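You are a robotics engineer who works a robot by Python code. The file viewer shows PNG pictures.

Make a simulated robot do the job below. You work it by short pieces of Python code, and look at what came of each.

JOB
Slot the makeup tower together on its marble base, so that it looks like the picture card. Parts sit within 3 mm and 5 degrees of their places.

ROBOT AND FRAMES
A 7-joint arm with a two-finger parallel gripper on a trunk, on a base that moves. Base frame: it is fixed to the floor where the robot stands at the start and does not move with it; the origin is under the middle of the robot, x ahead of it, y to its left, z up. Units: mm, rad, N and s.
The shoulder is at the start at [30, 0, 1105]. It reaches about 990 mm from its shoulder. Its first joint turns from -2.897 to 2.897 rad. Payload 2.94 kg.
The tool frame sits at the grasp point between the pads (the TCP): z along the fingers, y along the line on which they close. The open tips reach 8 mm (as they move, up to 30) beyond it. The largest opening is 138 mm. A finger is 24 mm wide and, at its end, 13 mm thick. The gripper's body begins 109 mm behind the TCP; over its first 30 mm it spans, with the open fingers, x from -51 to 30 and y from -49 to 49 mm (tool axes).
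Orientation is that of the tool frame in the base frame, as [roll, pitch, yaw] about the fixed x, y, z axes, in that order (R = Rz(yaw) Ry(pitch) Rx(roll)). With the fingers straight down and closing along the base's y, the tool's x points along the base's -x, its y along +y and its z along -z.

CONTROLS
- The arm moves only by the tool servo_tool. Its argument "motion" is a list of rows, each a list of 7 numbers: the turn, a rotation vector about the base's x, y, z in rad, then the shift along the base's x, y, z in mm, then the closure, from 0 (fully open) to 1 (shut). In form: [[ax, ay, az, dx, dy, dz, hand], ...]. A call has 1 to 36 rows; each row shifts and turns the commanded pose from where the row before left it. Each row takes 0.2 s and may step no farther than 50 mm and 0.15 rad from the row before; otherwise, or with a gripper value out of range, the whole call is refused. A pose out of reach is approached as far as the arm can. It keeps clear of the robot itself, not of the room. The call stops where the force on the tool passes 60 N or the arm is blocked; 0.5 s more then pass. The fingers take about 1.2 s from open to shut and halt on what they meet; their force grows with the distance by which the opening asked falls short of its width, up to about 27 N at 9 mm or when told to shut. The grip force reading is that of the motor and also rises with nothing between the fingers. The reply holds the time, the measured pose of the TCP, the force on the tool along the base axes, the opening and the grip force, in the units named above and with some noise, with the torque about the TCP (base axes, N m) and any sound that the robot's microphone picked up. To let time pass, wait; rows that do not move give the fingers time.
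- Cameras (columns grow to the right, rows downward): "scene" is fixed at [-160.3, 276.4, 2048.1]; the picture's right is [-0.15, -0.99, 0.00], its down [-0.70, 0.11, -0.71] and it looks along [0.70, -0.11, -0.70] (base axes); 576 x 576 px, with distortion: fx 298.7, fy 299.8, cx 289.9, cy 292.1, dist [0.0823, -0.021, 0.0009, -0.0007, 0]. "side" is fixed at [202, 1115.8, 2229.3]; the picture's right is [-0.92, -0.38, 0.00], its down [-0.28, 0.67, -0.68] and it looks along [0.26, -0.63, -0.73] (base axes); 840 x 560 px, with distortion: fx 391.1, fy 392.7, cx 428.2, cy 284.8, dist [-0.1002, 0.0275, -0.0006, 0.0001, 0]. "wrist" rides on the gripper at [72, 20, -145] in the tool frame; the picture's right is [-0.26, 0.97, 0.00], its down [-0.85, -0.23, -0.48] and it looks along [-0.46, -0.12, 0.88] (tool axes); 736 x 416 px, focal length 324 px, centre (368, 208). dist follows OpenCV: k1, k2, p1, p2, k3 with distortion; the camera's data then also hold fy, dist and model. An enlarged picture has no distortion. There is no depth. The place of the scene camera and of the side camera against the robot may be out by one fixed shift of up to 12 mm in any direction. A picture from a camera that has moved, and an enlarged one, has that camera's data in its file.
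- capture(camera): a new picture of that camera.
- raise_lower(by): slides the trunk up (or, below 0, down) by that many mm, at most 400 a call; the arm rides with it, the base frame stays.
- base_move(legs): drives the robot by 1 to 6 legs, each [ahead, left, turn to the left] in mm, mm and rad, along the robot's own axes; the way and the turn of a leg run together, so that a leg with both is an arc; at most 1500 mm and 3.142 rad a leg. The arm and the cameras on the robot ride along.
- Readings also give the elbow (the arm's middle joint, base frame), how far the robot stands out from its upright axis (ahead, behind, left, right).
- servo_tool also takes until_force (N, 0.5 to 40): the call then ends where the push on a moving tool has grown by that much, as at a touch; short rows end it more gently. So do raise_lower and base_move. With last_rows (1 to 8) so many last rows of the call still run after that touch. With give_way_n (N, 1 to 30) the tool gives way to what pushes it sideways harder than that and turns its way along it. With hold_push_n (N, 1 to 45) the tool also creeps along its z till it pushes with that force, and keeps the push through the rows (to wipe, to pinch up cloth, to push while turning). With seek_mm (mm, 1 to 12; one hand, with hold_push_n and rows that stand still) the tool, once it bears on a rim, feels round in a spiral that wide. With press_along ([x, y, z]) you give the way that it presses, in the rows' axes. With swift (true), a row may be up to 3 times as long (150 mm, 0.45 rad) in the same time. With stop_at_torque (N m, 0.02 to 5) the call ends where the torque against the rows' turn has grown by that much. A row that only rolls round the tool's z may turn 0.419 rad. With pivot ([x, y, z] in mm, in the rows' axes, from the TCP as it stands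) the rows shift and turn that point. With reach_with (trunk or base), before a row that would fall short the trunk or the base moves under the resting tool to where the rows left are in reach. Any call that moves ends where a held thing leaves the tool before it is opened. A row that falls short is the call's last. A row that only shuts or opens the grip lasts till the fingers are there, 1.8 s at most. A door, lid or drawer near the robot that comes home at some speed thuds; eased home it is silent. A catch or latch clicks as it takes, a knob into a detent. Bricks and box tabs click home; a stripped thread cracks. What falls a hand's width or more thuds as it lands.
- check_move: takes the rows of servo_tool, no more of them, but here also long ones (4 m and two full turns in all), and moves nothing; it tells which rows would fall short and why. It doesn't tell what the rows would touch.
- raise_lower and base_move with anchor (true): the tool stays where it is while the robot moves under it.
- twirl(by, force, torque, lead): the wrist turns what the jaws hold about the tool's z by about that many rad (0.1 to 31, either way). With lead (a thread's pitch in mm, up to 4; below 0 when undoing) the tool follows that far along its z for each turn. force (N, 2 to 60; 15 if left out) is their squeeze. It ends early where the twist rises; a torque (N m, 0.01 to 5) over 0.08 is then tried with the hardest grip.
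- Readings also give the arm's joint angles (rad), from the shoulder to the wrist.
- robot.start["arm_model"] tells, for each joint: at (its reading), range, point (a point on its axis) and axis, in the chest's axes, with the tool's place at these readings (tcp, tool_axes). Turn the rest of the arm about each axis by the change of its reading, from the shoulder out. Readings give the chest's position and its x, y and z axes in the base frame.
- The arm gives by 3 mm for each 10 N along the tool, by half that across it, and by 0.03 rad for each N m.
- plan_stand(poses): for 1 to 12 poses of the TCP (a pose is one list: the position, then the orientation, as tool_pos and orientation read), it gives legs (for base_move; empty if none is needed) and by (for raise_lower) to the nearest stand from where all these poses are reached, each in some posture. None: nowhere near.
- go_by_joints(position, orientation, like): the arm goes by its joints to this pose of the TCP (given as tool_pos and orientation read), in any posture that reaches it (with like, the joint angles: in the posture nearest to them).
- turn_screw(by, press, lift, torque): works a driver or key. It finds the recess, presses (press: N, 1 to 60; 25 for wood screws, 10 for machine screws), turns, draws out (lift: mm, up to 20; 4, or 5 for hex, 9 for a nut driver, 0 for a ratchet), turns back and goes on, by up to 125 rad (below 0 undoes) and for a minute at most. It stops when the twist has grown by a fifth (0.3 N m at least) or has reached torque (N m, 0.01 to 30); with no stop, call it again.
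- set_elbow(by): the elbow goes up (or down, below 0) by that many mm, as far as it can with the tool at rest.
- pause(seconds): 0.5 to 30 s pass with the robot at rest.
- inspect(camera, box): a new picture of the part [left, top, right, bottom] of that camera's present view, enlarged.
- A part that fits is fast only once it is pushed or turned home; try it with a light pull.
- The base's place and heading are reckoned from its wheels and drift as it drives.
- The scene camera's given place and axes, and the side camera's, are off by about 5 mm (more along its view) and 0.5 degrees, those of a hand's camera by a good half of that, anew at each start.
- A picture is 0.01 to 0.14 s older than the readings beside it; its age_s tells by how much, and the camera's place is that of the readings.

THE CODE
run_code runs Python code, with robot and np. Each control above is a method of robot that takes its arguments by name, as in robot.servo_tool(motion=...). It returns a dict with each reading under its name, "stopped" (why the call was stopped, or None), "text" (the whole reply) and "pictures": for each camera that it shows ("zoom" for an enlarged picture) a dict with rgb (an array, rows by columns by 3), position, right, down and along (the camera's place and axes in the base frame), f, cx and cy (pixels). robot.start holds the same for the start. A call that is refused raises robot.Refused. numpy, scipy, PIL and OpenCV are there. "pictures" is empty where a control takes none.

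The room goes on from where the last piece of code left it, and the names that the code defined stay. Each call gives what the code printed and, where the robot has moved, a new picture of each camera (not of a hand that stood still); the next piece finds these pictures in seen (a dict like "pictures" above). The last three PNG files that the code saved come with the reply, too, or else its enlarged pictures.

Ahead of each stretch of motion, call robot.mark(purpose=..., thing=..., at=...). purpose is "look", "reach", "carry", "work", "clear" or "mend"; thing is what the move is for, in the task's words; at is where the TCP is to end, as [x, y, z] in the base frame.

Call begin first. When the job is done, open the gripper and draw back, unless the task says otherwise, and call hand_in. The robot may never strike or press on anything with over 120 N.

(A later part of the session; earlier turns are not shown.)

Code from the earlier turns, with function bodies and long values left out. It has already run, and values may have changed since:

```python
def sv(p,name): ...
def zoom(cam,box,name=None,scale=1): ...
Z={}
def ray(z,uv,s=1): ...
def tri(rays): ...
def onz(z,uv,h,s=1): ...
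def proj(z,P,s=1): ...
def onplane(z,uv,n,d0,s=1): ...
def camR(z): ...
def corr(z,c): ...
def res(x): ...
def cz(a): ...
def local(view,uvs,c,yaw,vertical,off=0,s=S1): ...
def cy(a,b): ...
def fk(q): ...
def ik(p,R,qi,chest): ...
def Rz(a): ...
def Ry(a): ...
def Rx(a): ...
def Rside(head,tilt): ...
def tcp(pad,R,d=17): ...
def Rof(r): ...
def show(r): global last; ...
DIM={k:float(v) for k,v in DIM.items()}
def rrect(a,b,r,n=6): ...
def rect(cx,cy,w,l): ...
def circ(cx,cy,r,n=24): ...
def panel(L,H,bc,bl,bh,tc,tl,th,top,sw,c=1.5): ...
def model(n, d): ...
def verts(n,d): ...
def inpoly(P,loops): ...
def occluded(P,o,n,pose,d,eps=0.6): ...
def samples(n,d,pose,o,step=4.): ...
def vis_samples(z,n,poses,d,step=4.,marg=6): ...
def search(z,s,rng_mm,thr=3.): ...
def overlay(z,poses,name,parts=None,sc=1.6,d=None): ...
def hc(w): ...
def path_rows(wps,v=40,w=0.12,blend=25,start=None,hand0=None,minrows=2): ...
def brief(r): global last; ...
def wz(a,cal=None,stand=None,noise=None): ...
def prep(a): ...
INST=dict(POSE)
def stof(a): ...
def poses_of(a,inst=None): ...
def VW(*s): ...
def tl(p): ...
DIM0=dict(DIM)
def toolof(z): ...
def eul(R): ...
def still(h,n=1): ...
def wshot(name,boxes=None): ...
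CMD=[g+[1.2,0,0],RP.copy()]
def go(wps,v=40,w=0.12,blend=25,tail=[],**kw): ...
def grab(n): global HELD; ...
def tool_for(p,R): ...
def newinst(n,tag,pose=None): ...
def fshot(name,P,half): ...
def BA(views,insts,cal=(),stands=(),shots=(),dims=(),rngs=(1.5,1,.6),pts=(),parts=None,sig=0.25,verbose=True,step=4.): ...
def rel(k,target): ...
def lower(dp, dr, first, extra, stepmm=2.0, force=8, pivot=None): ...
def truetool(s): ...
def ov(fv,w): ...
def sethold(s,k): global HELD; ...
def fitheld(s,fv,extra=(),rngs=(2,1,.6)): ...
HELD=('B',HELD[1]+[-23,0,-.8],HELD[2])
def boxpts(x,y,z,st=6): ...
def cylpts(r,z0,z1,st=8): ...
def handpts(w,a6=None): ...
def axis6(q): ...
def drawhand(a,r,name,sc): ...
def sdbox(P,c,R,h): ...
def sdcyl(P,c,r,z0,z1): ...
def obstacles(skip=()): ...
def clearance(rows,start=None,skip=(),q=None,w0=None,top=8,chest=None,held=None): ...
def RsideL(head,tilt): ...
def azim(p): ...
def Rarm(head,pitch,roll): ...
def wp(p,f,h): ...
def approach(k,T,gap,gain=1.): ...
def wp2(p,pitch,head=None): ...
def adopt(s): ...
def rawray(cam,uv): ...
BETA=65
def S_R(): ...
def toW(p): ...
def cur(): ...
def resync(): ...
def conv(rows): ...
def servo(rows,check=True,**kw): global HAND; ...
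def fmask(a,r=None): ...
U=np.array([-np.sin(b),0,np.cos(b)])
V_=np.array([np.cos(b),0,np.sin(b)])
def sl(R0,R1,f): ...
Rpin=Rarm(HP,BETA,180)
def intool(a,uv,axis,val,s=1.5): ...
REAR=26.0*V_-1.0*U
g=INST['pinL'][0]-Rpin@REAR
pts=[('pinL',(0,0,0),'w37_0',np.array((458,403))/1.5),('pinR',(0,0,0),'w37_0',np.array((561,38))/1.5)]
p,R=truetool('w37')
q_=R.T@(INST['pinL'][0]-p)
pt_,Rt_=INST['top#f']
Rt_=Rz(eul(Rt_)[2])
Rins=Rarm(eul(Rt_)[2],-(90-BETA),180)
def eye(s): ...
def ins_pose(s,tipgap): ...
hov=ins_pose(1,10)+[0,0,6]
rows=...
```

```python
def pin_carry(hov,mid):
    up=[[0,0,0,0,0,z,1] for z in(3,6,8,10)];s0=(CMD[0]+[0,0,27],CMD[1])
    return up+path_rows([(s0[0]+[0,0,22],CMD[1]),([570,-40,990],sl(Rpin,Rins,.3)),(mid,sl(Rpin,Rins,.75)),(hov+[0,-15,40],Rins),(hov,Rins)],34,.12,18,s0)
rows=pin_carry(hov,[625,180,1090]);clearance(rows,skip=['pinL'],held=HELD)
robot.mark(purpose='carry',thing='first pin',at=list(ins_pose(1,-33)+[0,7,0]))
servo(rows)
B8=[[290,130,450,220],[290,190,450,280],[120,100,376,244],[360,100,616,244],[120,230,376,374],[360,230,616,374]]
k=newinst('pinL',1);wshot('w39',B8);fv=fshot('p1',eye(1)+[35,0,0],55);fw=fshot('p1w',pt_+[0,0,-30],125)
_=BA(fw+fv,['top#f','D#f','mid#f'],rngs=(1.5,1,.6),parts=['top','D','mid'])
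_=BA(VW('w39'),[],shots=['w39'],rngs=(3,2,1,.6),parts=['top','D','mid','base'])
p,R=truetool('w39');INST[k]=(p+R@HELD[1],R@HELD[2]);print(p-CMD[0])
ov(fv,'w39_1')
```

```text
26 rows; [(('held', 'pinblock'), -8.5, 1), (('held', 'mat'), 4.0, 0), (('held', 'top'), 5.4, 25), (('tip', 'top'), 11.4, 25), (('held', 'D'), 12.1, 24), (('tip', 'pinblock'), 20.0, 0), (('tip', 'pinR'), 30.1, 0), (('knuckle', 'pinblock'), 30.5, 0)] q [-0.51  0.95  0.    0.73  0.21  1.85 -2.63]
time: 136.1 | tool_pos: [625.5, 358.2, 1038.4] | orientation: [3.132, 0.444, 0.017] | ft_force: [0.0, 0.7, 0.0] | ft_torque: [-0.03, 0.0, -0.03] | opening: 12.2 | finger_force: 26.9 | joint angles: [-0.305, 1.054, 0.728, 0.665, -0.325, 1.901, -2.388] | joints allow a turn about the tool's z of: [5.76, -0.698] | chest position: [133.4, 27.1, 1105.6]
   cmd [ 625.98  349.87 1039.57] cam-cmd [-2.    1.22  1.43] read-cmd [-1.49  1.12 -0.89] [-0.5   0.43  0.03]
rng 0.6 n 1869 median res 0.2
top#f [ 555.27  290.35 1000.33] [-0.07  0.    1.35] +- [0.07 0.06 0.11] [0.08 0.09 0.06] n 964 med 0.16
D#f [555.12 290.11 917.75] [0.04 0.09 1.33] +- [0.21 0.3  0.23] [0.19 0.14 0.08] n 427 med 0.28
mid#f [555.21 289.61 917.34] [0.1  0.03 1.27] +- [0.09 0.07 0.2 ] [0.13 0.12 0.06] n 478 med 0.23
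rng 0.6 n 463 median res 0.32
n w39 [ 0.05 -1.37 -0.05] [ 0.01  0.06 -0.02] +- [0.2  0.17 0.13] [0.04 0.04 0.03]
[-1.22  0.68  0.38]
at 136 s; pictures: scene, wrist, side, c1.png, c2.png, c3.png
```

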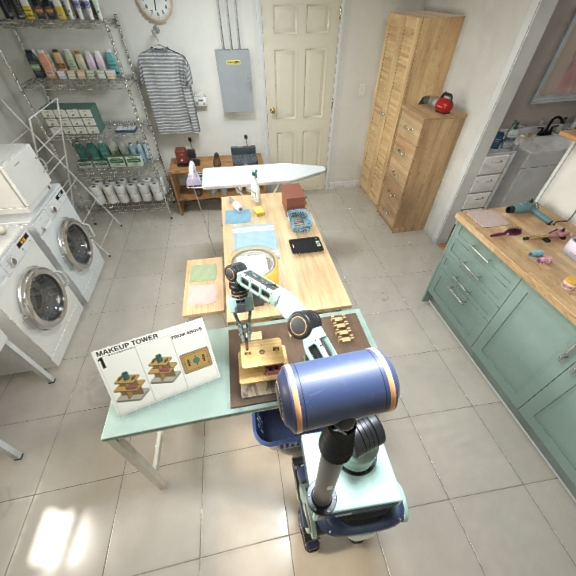

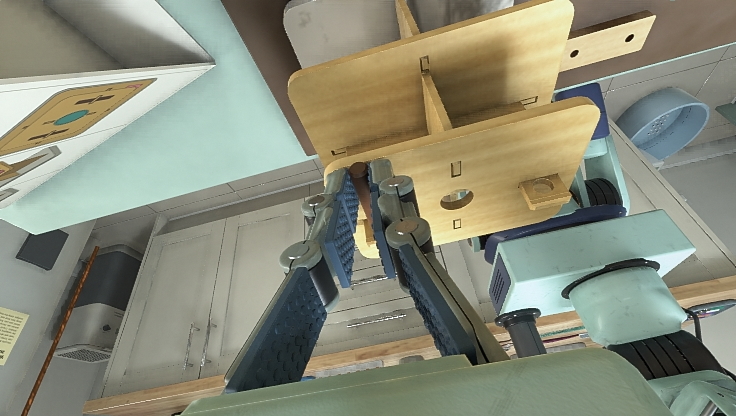

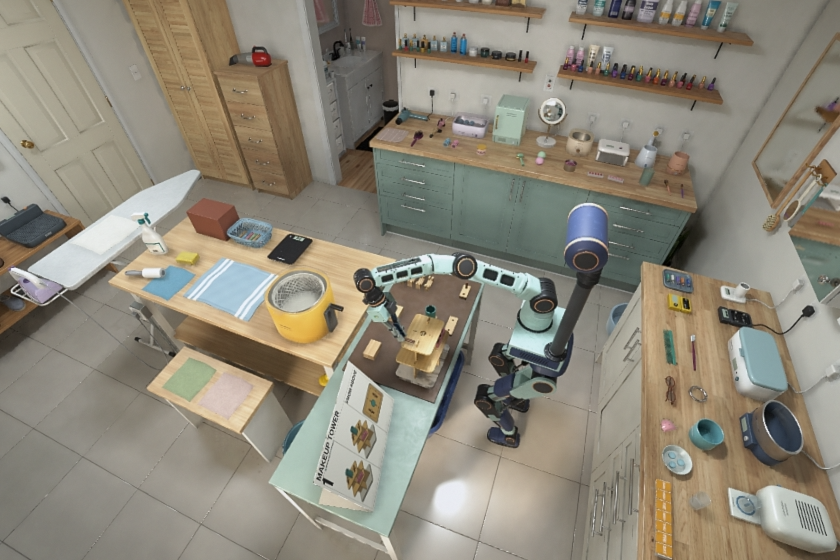

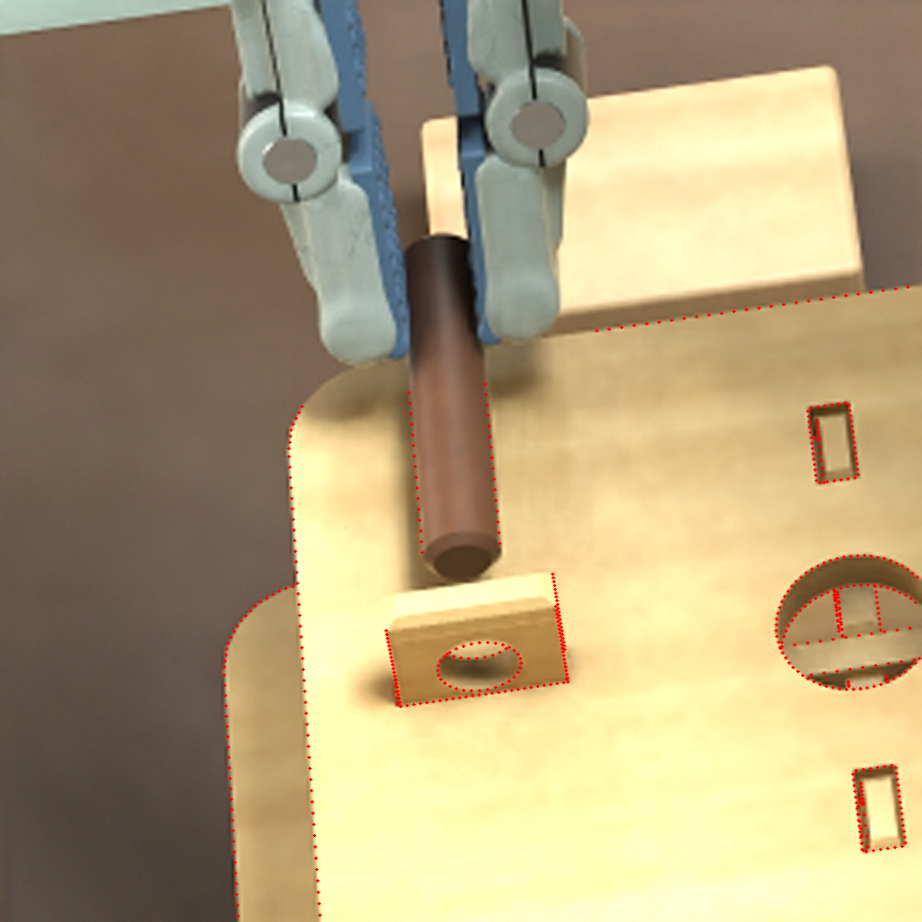

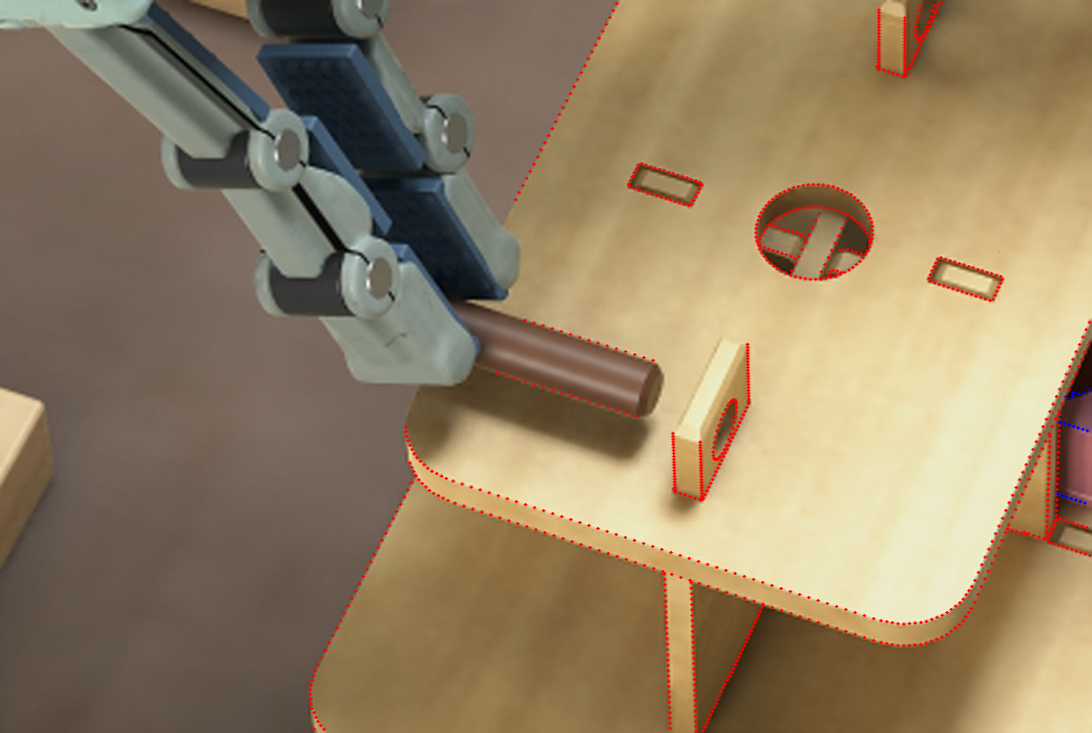

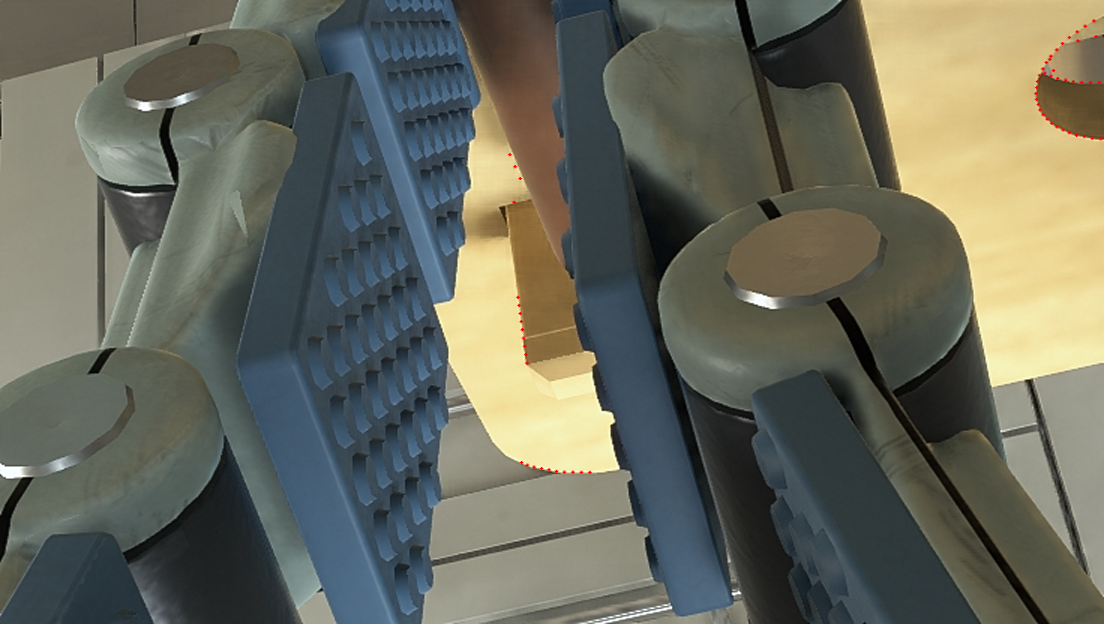

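```python
def eyeW(s): return INST['D#f'][0]+INST['D#f'][1]@[0,58*s,90]
def pinrep(k,s):
    p,R=INST[k];Rt=Rz(eul(INST['top#f'][1])[2]);e=eyeW(s)
    rear=Rt.T@(p-e);tip=Rt.T@(p+R@[0,0,-DIM['pL']]-e);print('rear',rear,'tip',tip,'eye over shelf',e[2]-(INST['top#f'][0]+INST['top#f'][1]@[0,58*s,0])[2]);return rear,tip
tp,e=tri([ray(wz(fv[0]),(463,562),1.6),ray(wz(fv[1]),(654,392),1.3)]);print('tip by points',Rt_.T@(tp-eyeW(1)),e)
pinrep(k,1)
_=BA(fv,[k],rngs=(1.2,.7),parts=['pinL'],step=1.5,pts=[('pinL',(0,0,-60),fv[0],np.array((463,562))/1.6),('pinL',(0,0,-60),fv[1],np.array((654,392))/1.3)])
pinrep(k,1);sethold('w39',k);print(HELD[1]@U,HELD[1]@V_)
p,R=truetool('w39')
for uv in [(357,382),(455,387),(477,347)]: q_=R.T@(onplane(wz(fv[1]),uv,R[:,1],R[:,1]@p-18,1.3)-p);print(q_,q_@U,q_@V_)
print(proj(wz('w39_0'),INST[k][0],1.5));overlay(wz('w39_0'),poses_of('w39'),'c1.png',sc=1.5)
z=zoom('wrist',[500,160,590,220]);Z['w39_9']=z;prep('w39_9');overlay(wz('w39_9'),poses_of('w39'),'c2.png',sc=1.5)
```

```text
tip by points [12.21  0.86  5.97] 0.090906927574494
rear [71.84  1.06  5.89] tip [11.84  0.94  6.52] eye over shelf 7.535313762159831
rng 0.7 n 88 median res 0.31
pinL#1 [ 626.07  350.61 1013.15] [90.62 19.78 91.57] +- [0.26 0.48 1.08] [3.3  1.25 0.56] n 88 med 0.31
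rear [72.2   0.87  5.36] tip [12.21  0.86  5.97] eye over shelf 7.535313762159831
held [12.69 -0.27 23.64] [-116.15  -17.46  -81.71]
-1.5121407734648318 26.785640051767505
[ 12.39 -18.    26.03] -0.23396439236266856 28.82580332644756
[-12.08 -18.    26.71] 22.230510324381793 19.101149762983024
[-24.52 -18.    13.73] 28.027267711749705 2.077043269035517
[458.25 257.78]
at 136 s; pictures: c1.png, c2.png
```

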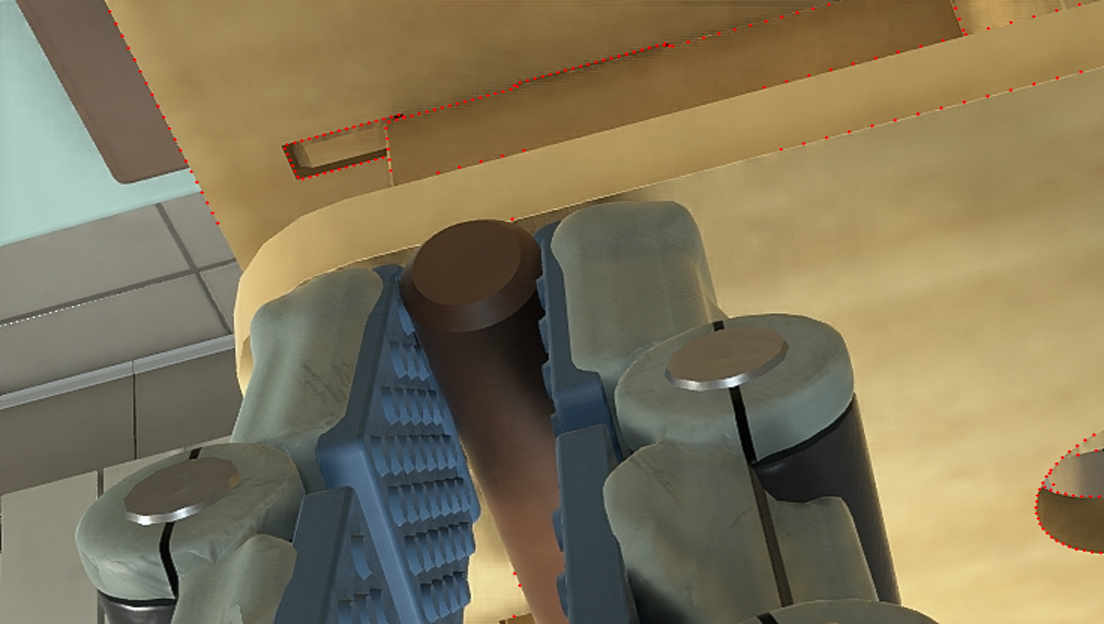

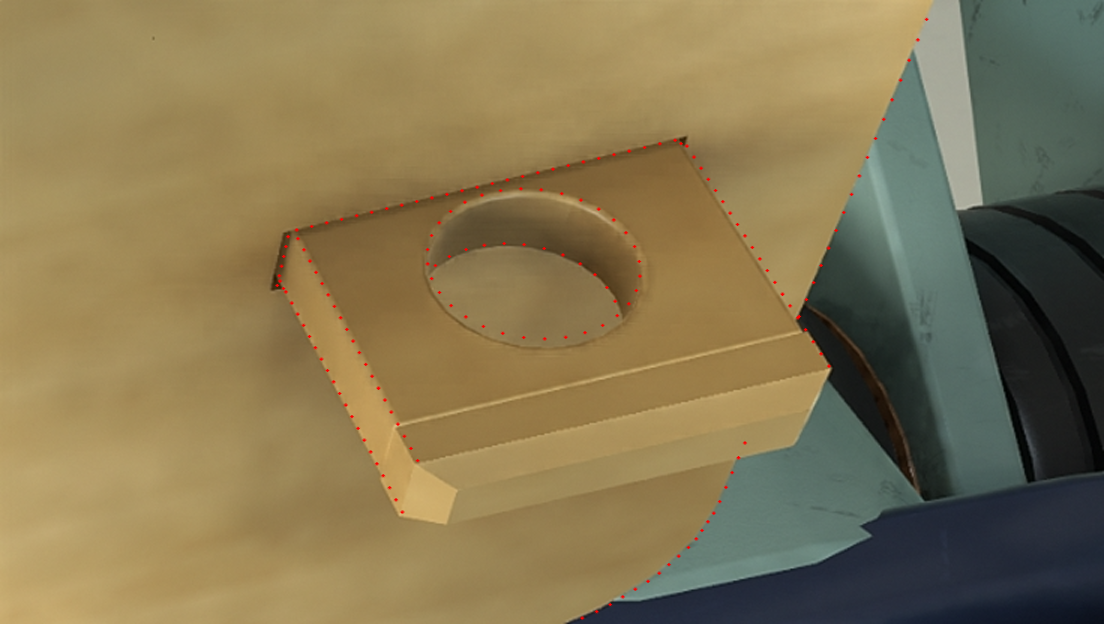

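```python
Rt_=Rz(eul(INST['top#f'][1])[2]);HELD0=HELD
d=Rt_@[-7.0,-.7,-5.6]
servo([list(np.r_[0,0,0,d*[f,f,g_],1]) for f,g_ in((.25,.45),(.35,.4),(.4,.15))])
def pinlook(n,tag,w,s):
    k=newinst(n,tag);wshot(w,B8);fv=fshot('p'+w,eyeW(s)+[20,0,0],55)
    BA(VW(w),[],shots=[w],rngs=(3,2,1,.6),parts=['top','D','mid','base'],verbose=False)
    p,R=truetool(w);INST[k]=(p+R@HELD[1],R@HELD[2]);print('true-cmd',p-CMD[0]);print('by hand cam: ',end='');a=pinrep(k,s);x0=INST[k]
    BA(fv,[k],rngs=(1.2,.7),parts=[n],step=1.5,verbose=False);print('by fixed cams: ',end='');b=pinrep(k,s)
    overlay(wz(fv[0]),poses_of(fv[0]),'c1.png');overlay(wz(fv[1]),poses_of(fv[1]),'c2.png',sc=1.3);return k,fv,a,b
k,fv,a,b=pinlook('pinL',2,'w40',1)
```

```text
time: 137.1 | tool_pos: [617.8, 355.2, 1033.0] | orientation: [3.14, 0.442, 0.022] | ft_force: [0.7, 0.2, 0.5] | ft_torque: [0.03, -0.05, 0.01] | opening: 12.2 | finger_force: 26.6 | joint angles: [-0.272, 1.019, 0.738, 0.766, -0.312, 1.838, -2.377] | joints allow a turn about the tool's z of: [5.76, -0.698] | chest position: [133.2, 27.0, 1105.6]
   cmd [ 619.    349.   1033.97] cam-cmd [-2.17  2.33  0.83] read-cmd [-2.2  -1.03 -0.69] [-0.09  0.15  0.15]
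true-cmd [-1.47  0.47 -0.01]
by hand cam: rear [65.05  0.14 -0.63] tip [ 5.05 -0.02 -0.25] eye over shelf 7.535313762159831
by fixed cams: rear [65.06 -0.31 -0.29] tip [ 5.06 -0.02 -0.75] eye over shelf 7.535313762159831
at 137 s; pictures: scene, wrist, side, c1.png, c2.png
```

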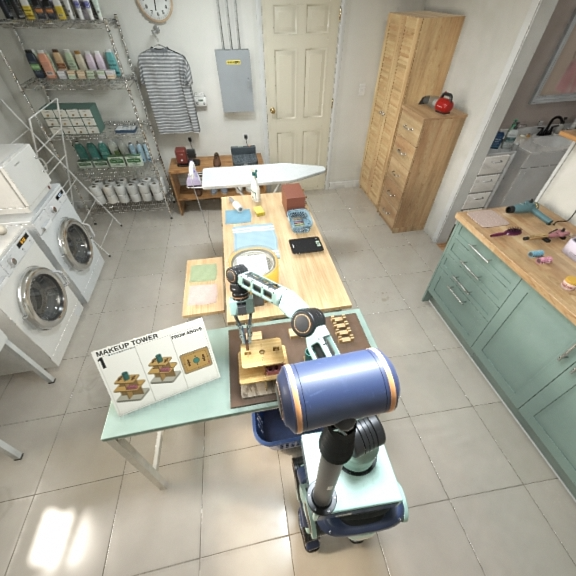

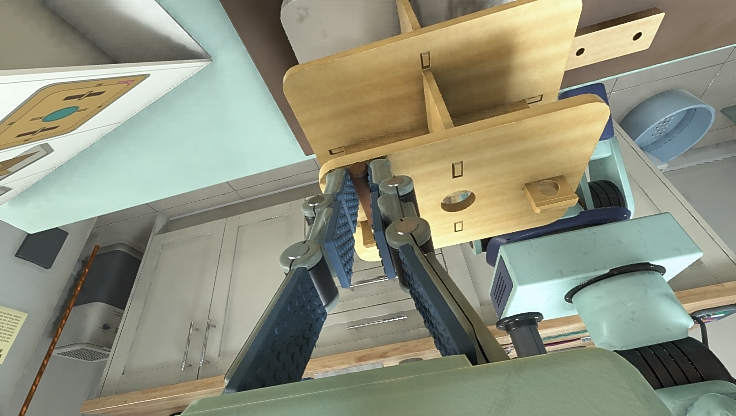

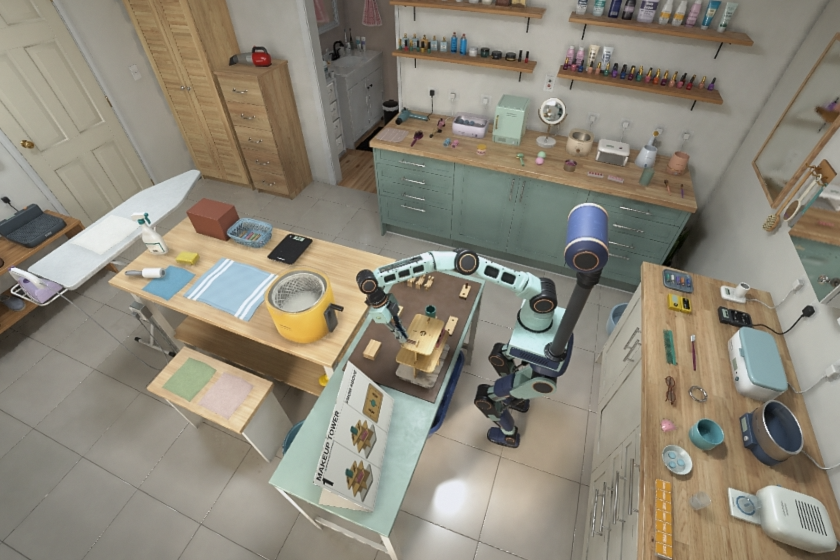

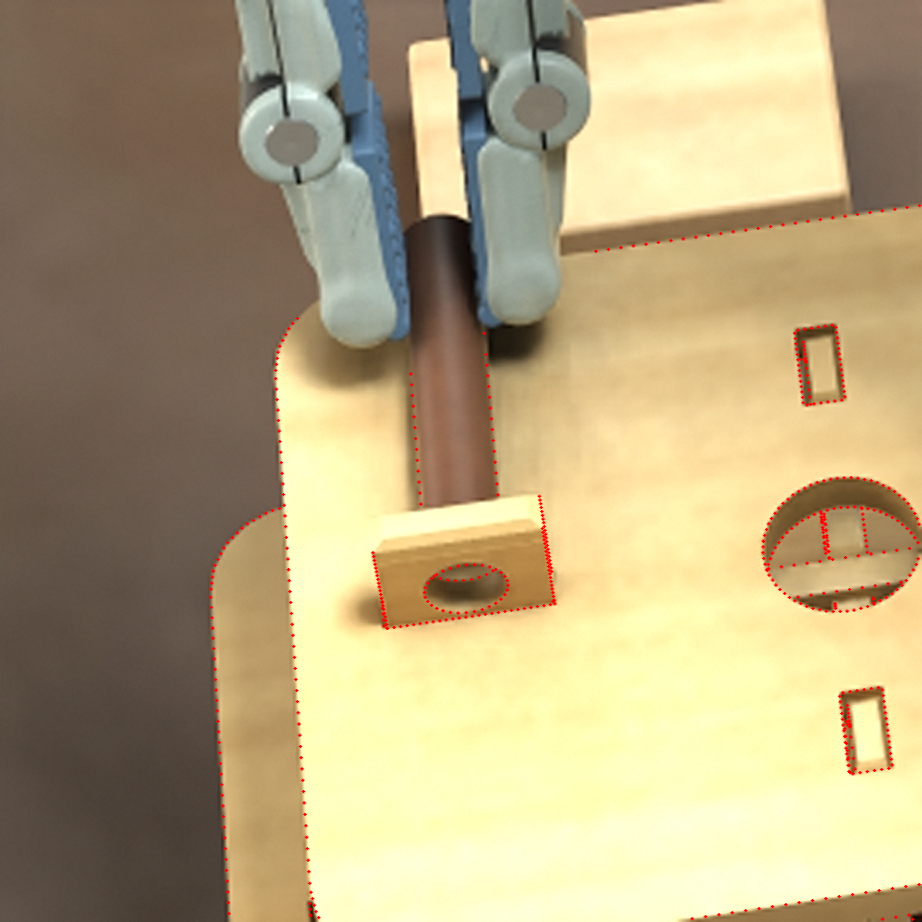

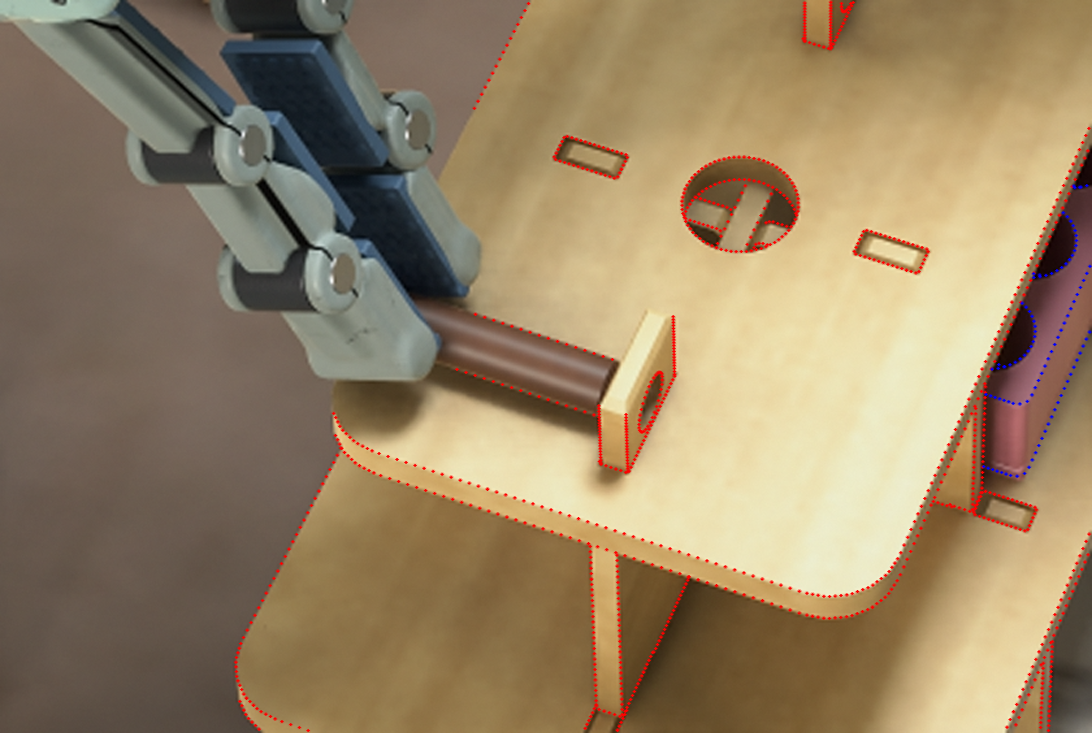

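```python
robot.mark(purpose='work',thing='first pin',at=list(CMD[0]+Rt_@[-35,7,0]))
def slide(steps,dy=0,dz=0): return [list(np.r_[0,0,0,Rt_@[-s,dy*(i==0),dz*(i==0)],1]) for i,s in enumerate(steps)]
servo(slide([1,1.3,1.3,1.4,2,3,4,4,4,4,4,3,1.6],0,.6),until_force=3)
k,fv,a,b=pinlook('pinL',3,'w41',1)
```

```text
time: 140.0 | tool_pos: [584.9, 356.5, 1034.7] | orientation: [3.14, 0.443, 0.022] | ft_force: [-1.0, -0.9, 0.3] | ft_torque: [0.01, 0.01, 0.01] | opening: 12.2 | finger_force: 26.8 | joint angles: [-0.211, 0.918, 0.766, 0.997, -0.271, 1.726, -2.325] | joints allow a turn about the tool's z of: [5.76, -0.873] | chest position: [133.3, 27.1, 1105.6]
   cmd [ 584.41  348.19 1034.57] cam-cmd [-1.14  1.21  0.53] read-cmd [-0.52  1.05  0.4 ] [-0.16  0.25  0.1 ]
true-cmd [-0.13  1.2  -0.2 ]
by hand cam: rear [31.8   0.82 -0.21] tip [-28.2    0.82   0.18] eye over shelf 7.535313762159831
by fixed cams: rear [31.8   0.43  0.25] tip [-28.19   0.73  -0.58] eye over shelf 7.535313762159831
at 140 s; pictures: scene, wrist, side, c1.png, c2.png
```

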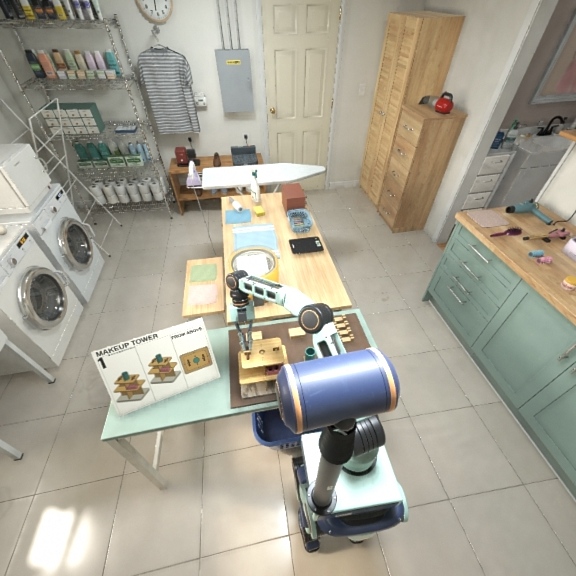

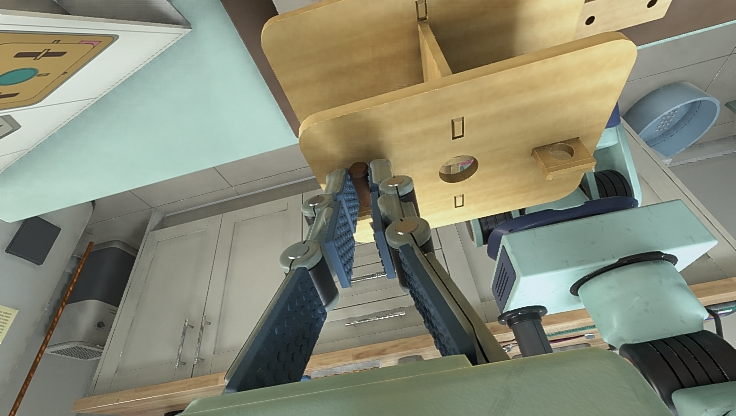

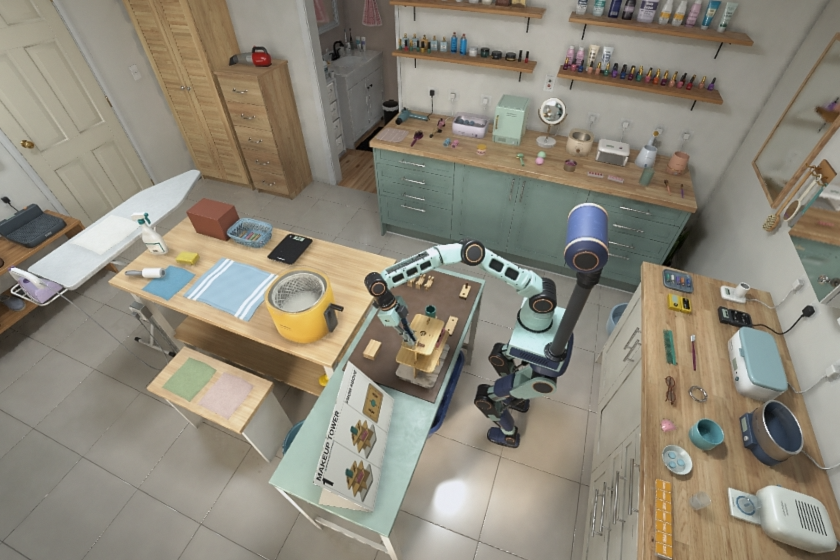

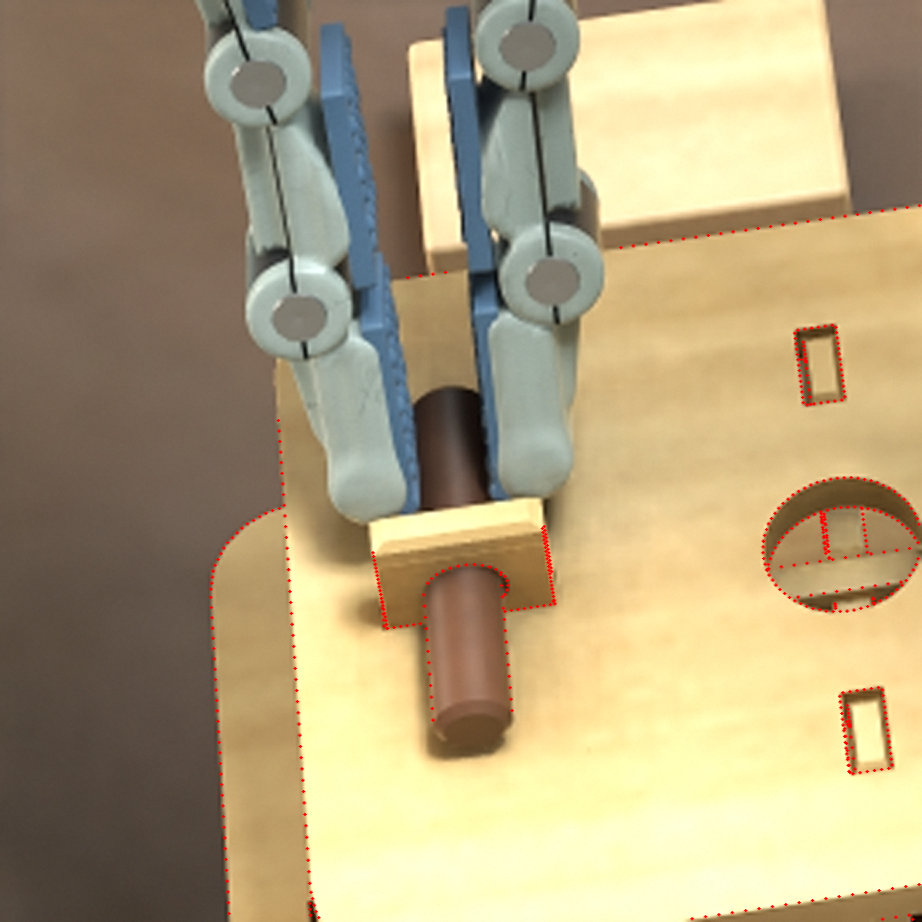

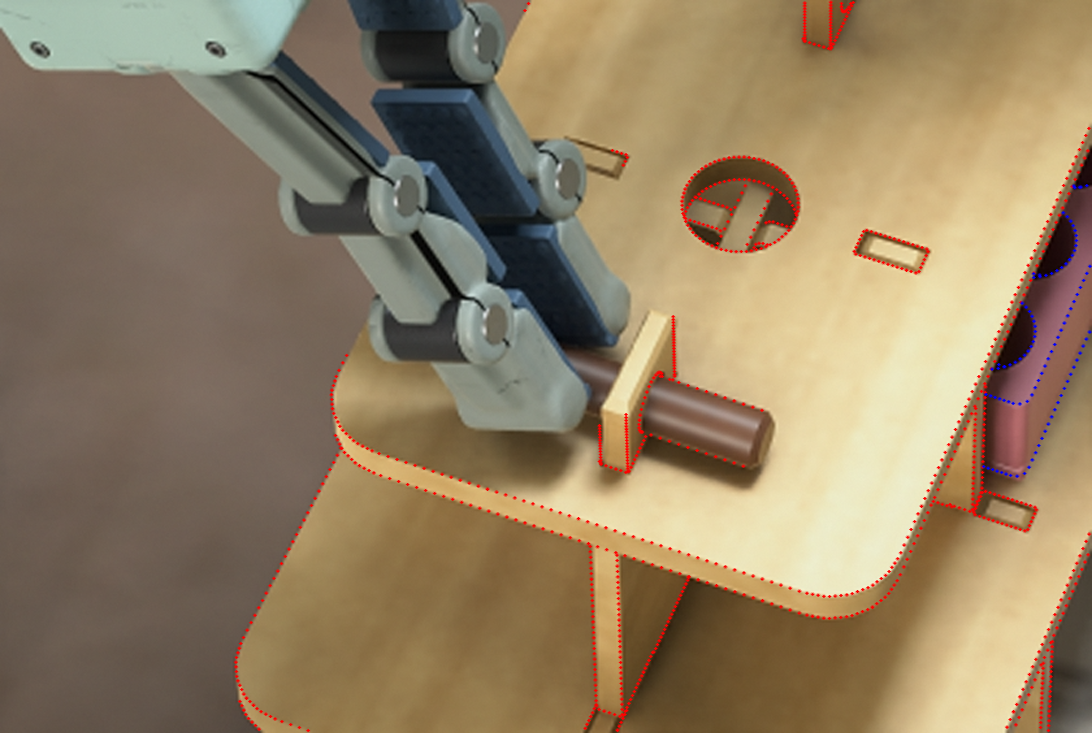

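```python
servo(slide([.9,.8],-.3,.1))
k,fv,a,b=pinlook('pinL',4,'w42',1)
```

```text
time: 140.5 | tool_pos: [583.6, 355.4, 1034.3] | orientation: [3.14, 0.442, 0.022] | ft_force: [-0.8, -0.8, 0.2] | ft_torque: [-0.01, 0.01, 0.0] | opening: 12.2 | finger_force: 26.9 | joint angles: [-0.208, 0.913, 0.766, 1.007, -0.269, 1.721, -2.323] | joints allow a turn about the tool's z of: [5.76, -0.873] | chest position: [133.4, 27.1, 1105.5]
   cmd [ 582.72  347.85 1034.67] cam-cmd [-1.1   2.49  0.21] read-cmd [-0.12  0.29 -0.11] [-0.11  0.24  0.03]
true-cmd [ 0.25  0.86 -0.08]
by hand cam: rear [30.47  0.19  0.01] tip [-29.53   0.21   0.4 ] eye over shelf 7.535313762159831
by fixed cams: rear [30.47  0.    0.71] tip [-29.52   0.08  -0.35] eye over shelf 7.535313762159831
at 141 s; pictures: scene, wrist, side, c1.png, c2.png
```

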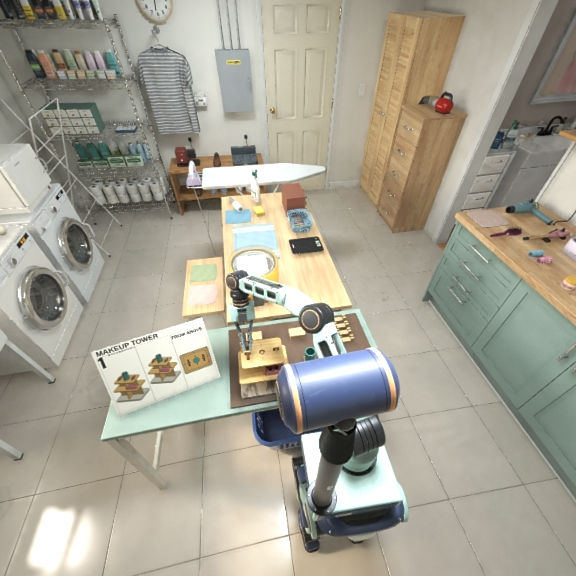

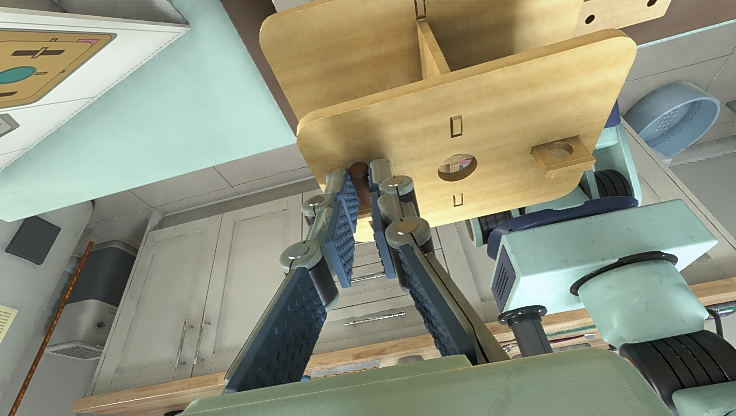

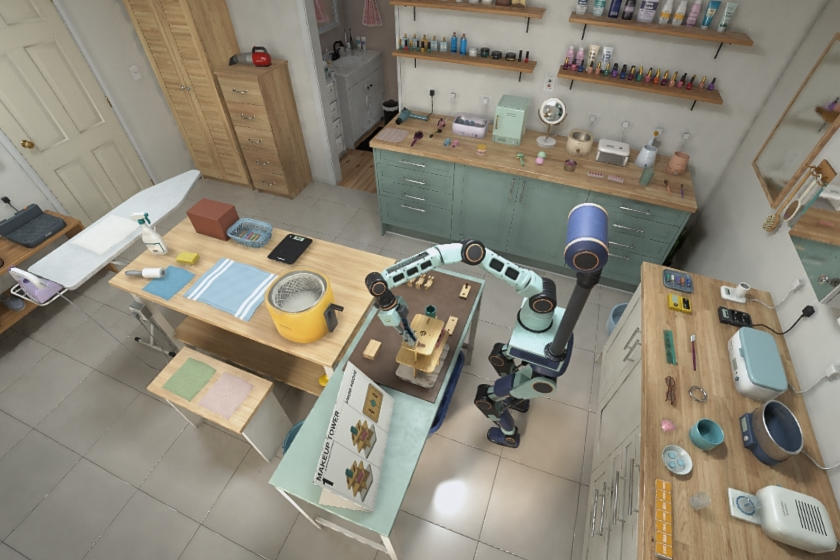

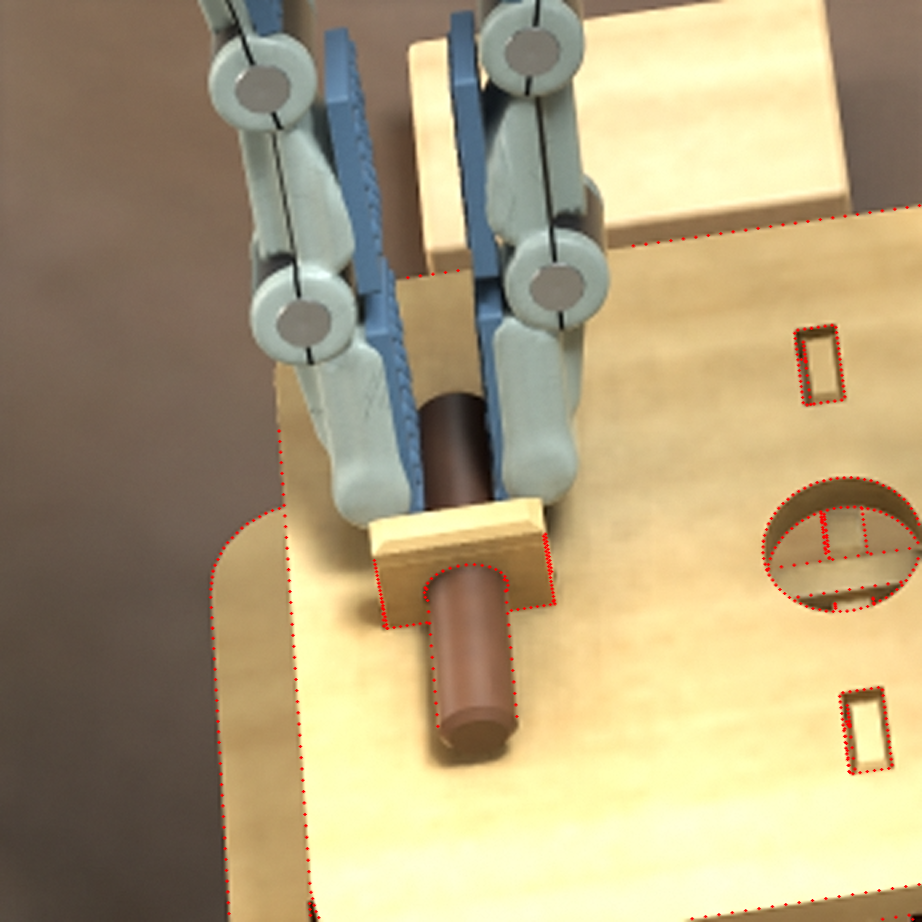

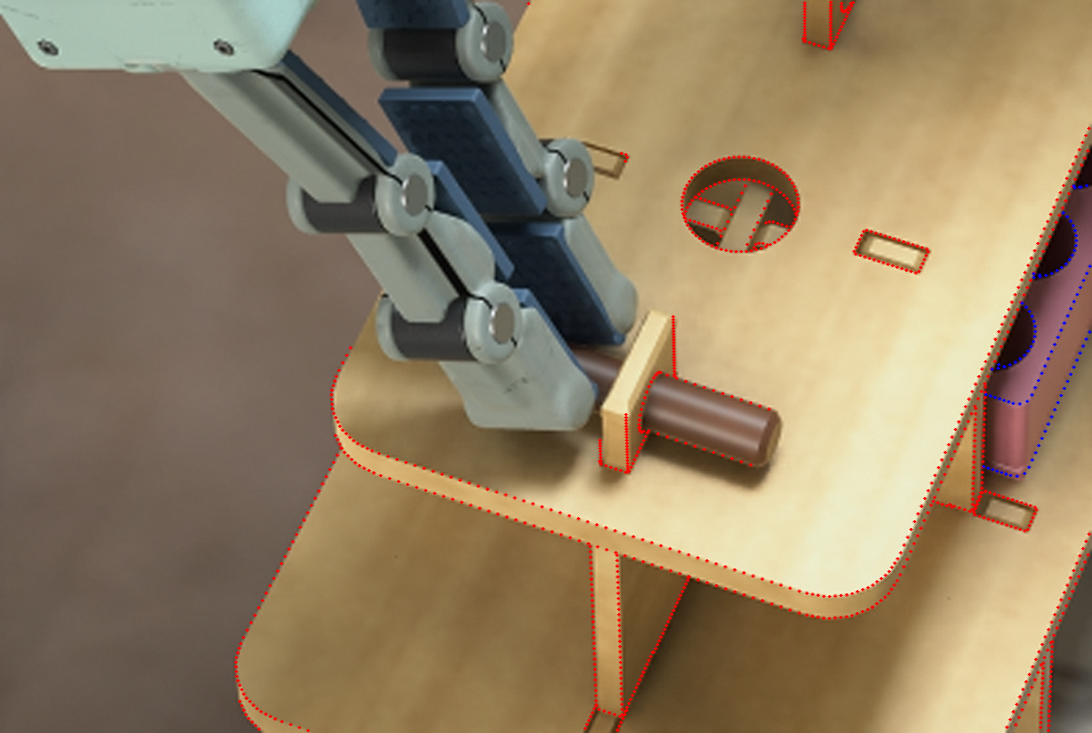

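```python
adopt('w42');newinst('pinL','f',INST[k])
HP=-76;Rpin=Rarm(HP,BETA,180)
g=INST['pinR'][0]-Rpin@REAR;pre=g+Rz(HP)@[-3,0,40]
rows=path_rows([(CMD[0]+[22,0,48],CMD[1]),([625,170,1085],sl(Rpin,Rins,.75)),([565,-70,985],sl(Rpin,Rins,.25)),(pre,Rpin),(g,Rpin)],34,.125,16,tuple(CMD),hc(26));s,q=clearance(rows)
assert robot.check_move(motion=conv(rows))['text'].startswith('every')
robot.mark(purpose='clear',thing='first pin',at=list(CMD[0]+[22,7,48]))
servo(still(hc(26)))
robot.mark(purpose='reach',thing='second pin',at=list(g+[0,7,0]))
servo(rows)
wshot('w43',[[290,110,450,200],[290,170,450,260]])
overlay(wz('w43_0'),poses_of('w43'),'c1.png',sc=1.5)
print(proj(wz('w43_0'),INST['pinR'][0],1.5))
fv=fshot('p5',eyeW(1),55);overlay(wz(fv[0]),poses_of(fv[0]),'c2.png');overlay(wz(fv[1]),poses_of(fv[1]),'c3.png',sc=1.3)
```

```text
23 rows; [(('tip', 'pinL'), 5.3, 0), (('tip', 'pinR'), 5.8, 22), (('tip', 'D'), 6.4, 0), (('tip', 'top'), 10.7, 0), (('tip', 'pinblock'), 17.3, 22), (('knuckle', 'pinR'), 25.8, 22), (('knuckle', 'pinblock'), 26.1, 22), (('knuckle', 'D'), 31.3, 0)] q [-0.22  0.85 -0.    2.38 -1.64  1.14  0.1 ]
time: 141.1 | tool_pos: [582.0, 356.8, 1034.2] | orientation: [3.14, 0.442, 0.022] | ft_force: [0.4, -0.1, 0.0] | mean force: [0.05, -0.33, -0.34] | ft_torque: [-0.04, -0.03, 0.01] | opening: 25.5 | finger_force: 0.1 | joint angles: [-0.208, 0.909, 0.768, 1.012, -0.267, 1.719, -2.321] | joints allow a turn about the tool's z of: [5.76, -0.873] | chest position: [133.4, 27.2, 1105.6]
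   cmd [ 582.96  348.71 1034.59] cam-cmd [-2.05  1.6   0.77] read-cmd [-1.97  0.83 -0.13] [ 0.03 -0.    0.02]
time: 146.2 | tool_pos: [508.8, -141.1, 852.7] | orientation: [3.137, -1.134, -1.326] | ft_force: [0.7, -0.2, 0.0] | ft_torque: [0.01, 0.01, -0.02] | opening: 25.5 | finger_force: 0.2 | joint angles: [-0.099, 0.855, 0.147, 2.379, -1.644, 1.25, 0.084] | joints allow a turn about the tool's z of: [2.967, -2.967] | chest position: [133.3, 27.1, 1106.0]
   cmd [ 510.27 -148.36  850.18] cam-cmd [-1.43  0.87  1.53] read-cmd [-1.88  0.01  2.5 ] [-0.02  0.14 -0.28]
[451.98 412.05]
at 146 s; pictures: scene, wrist, side, c1.png, c2.png, c3.png
```

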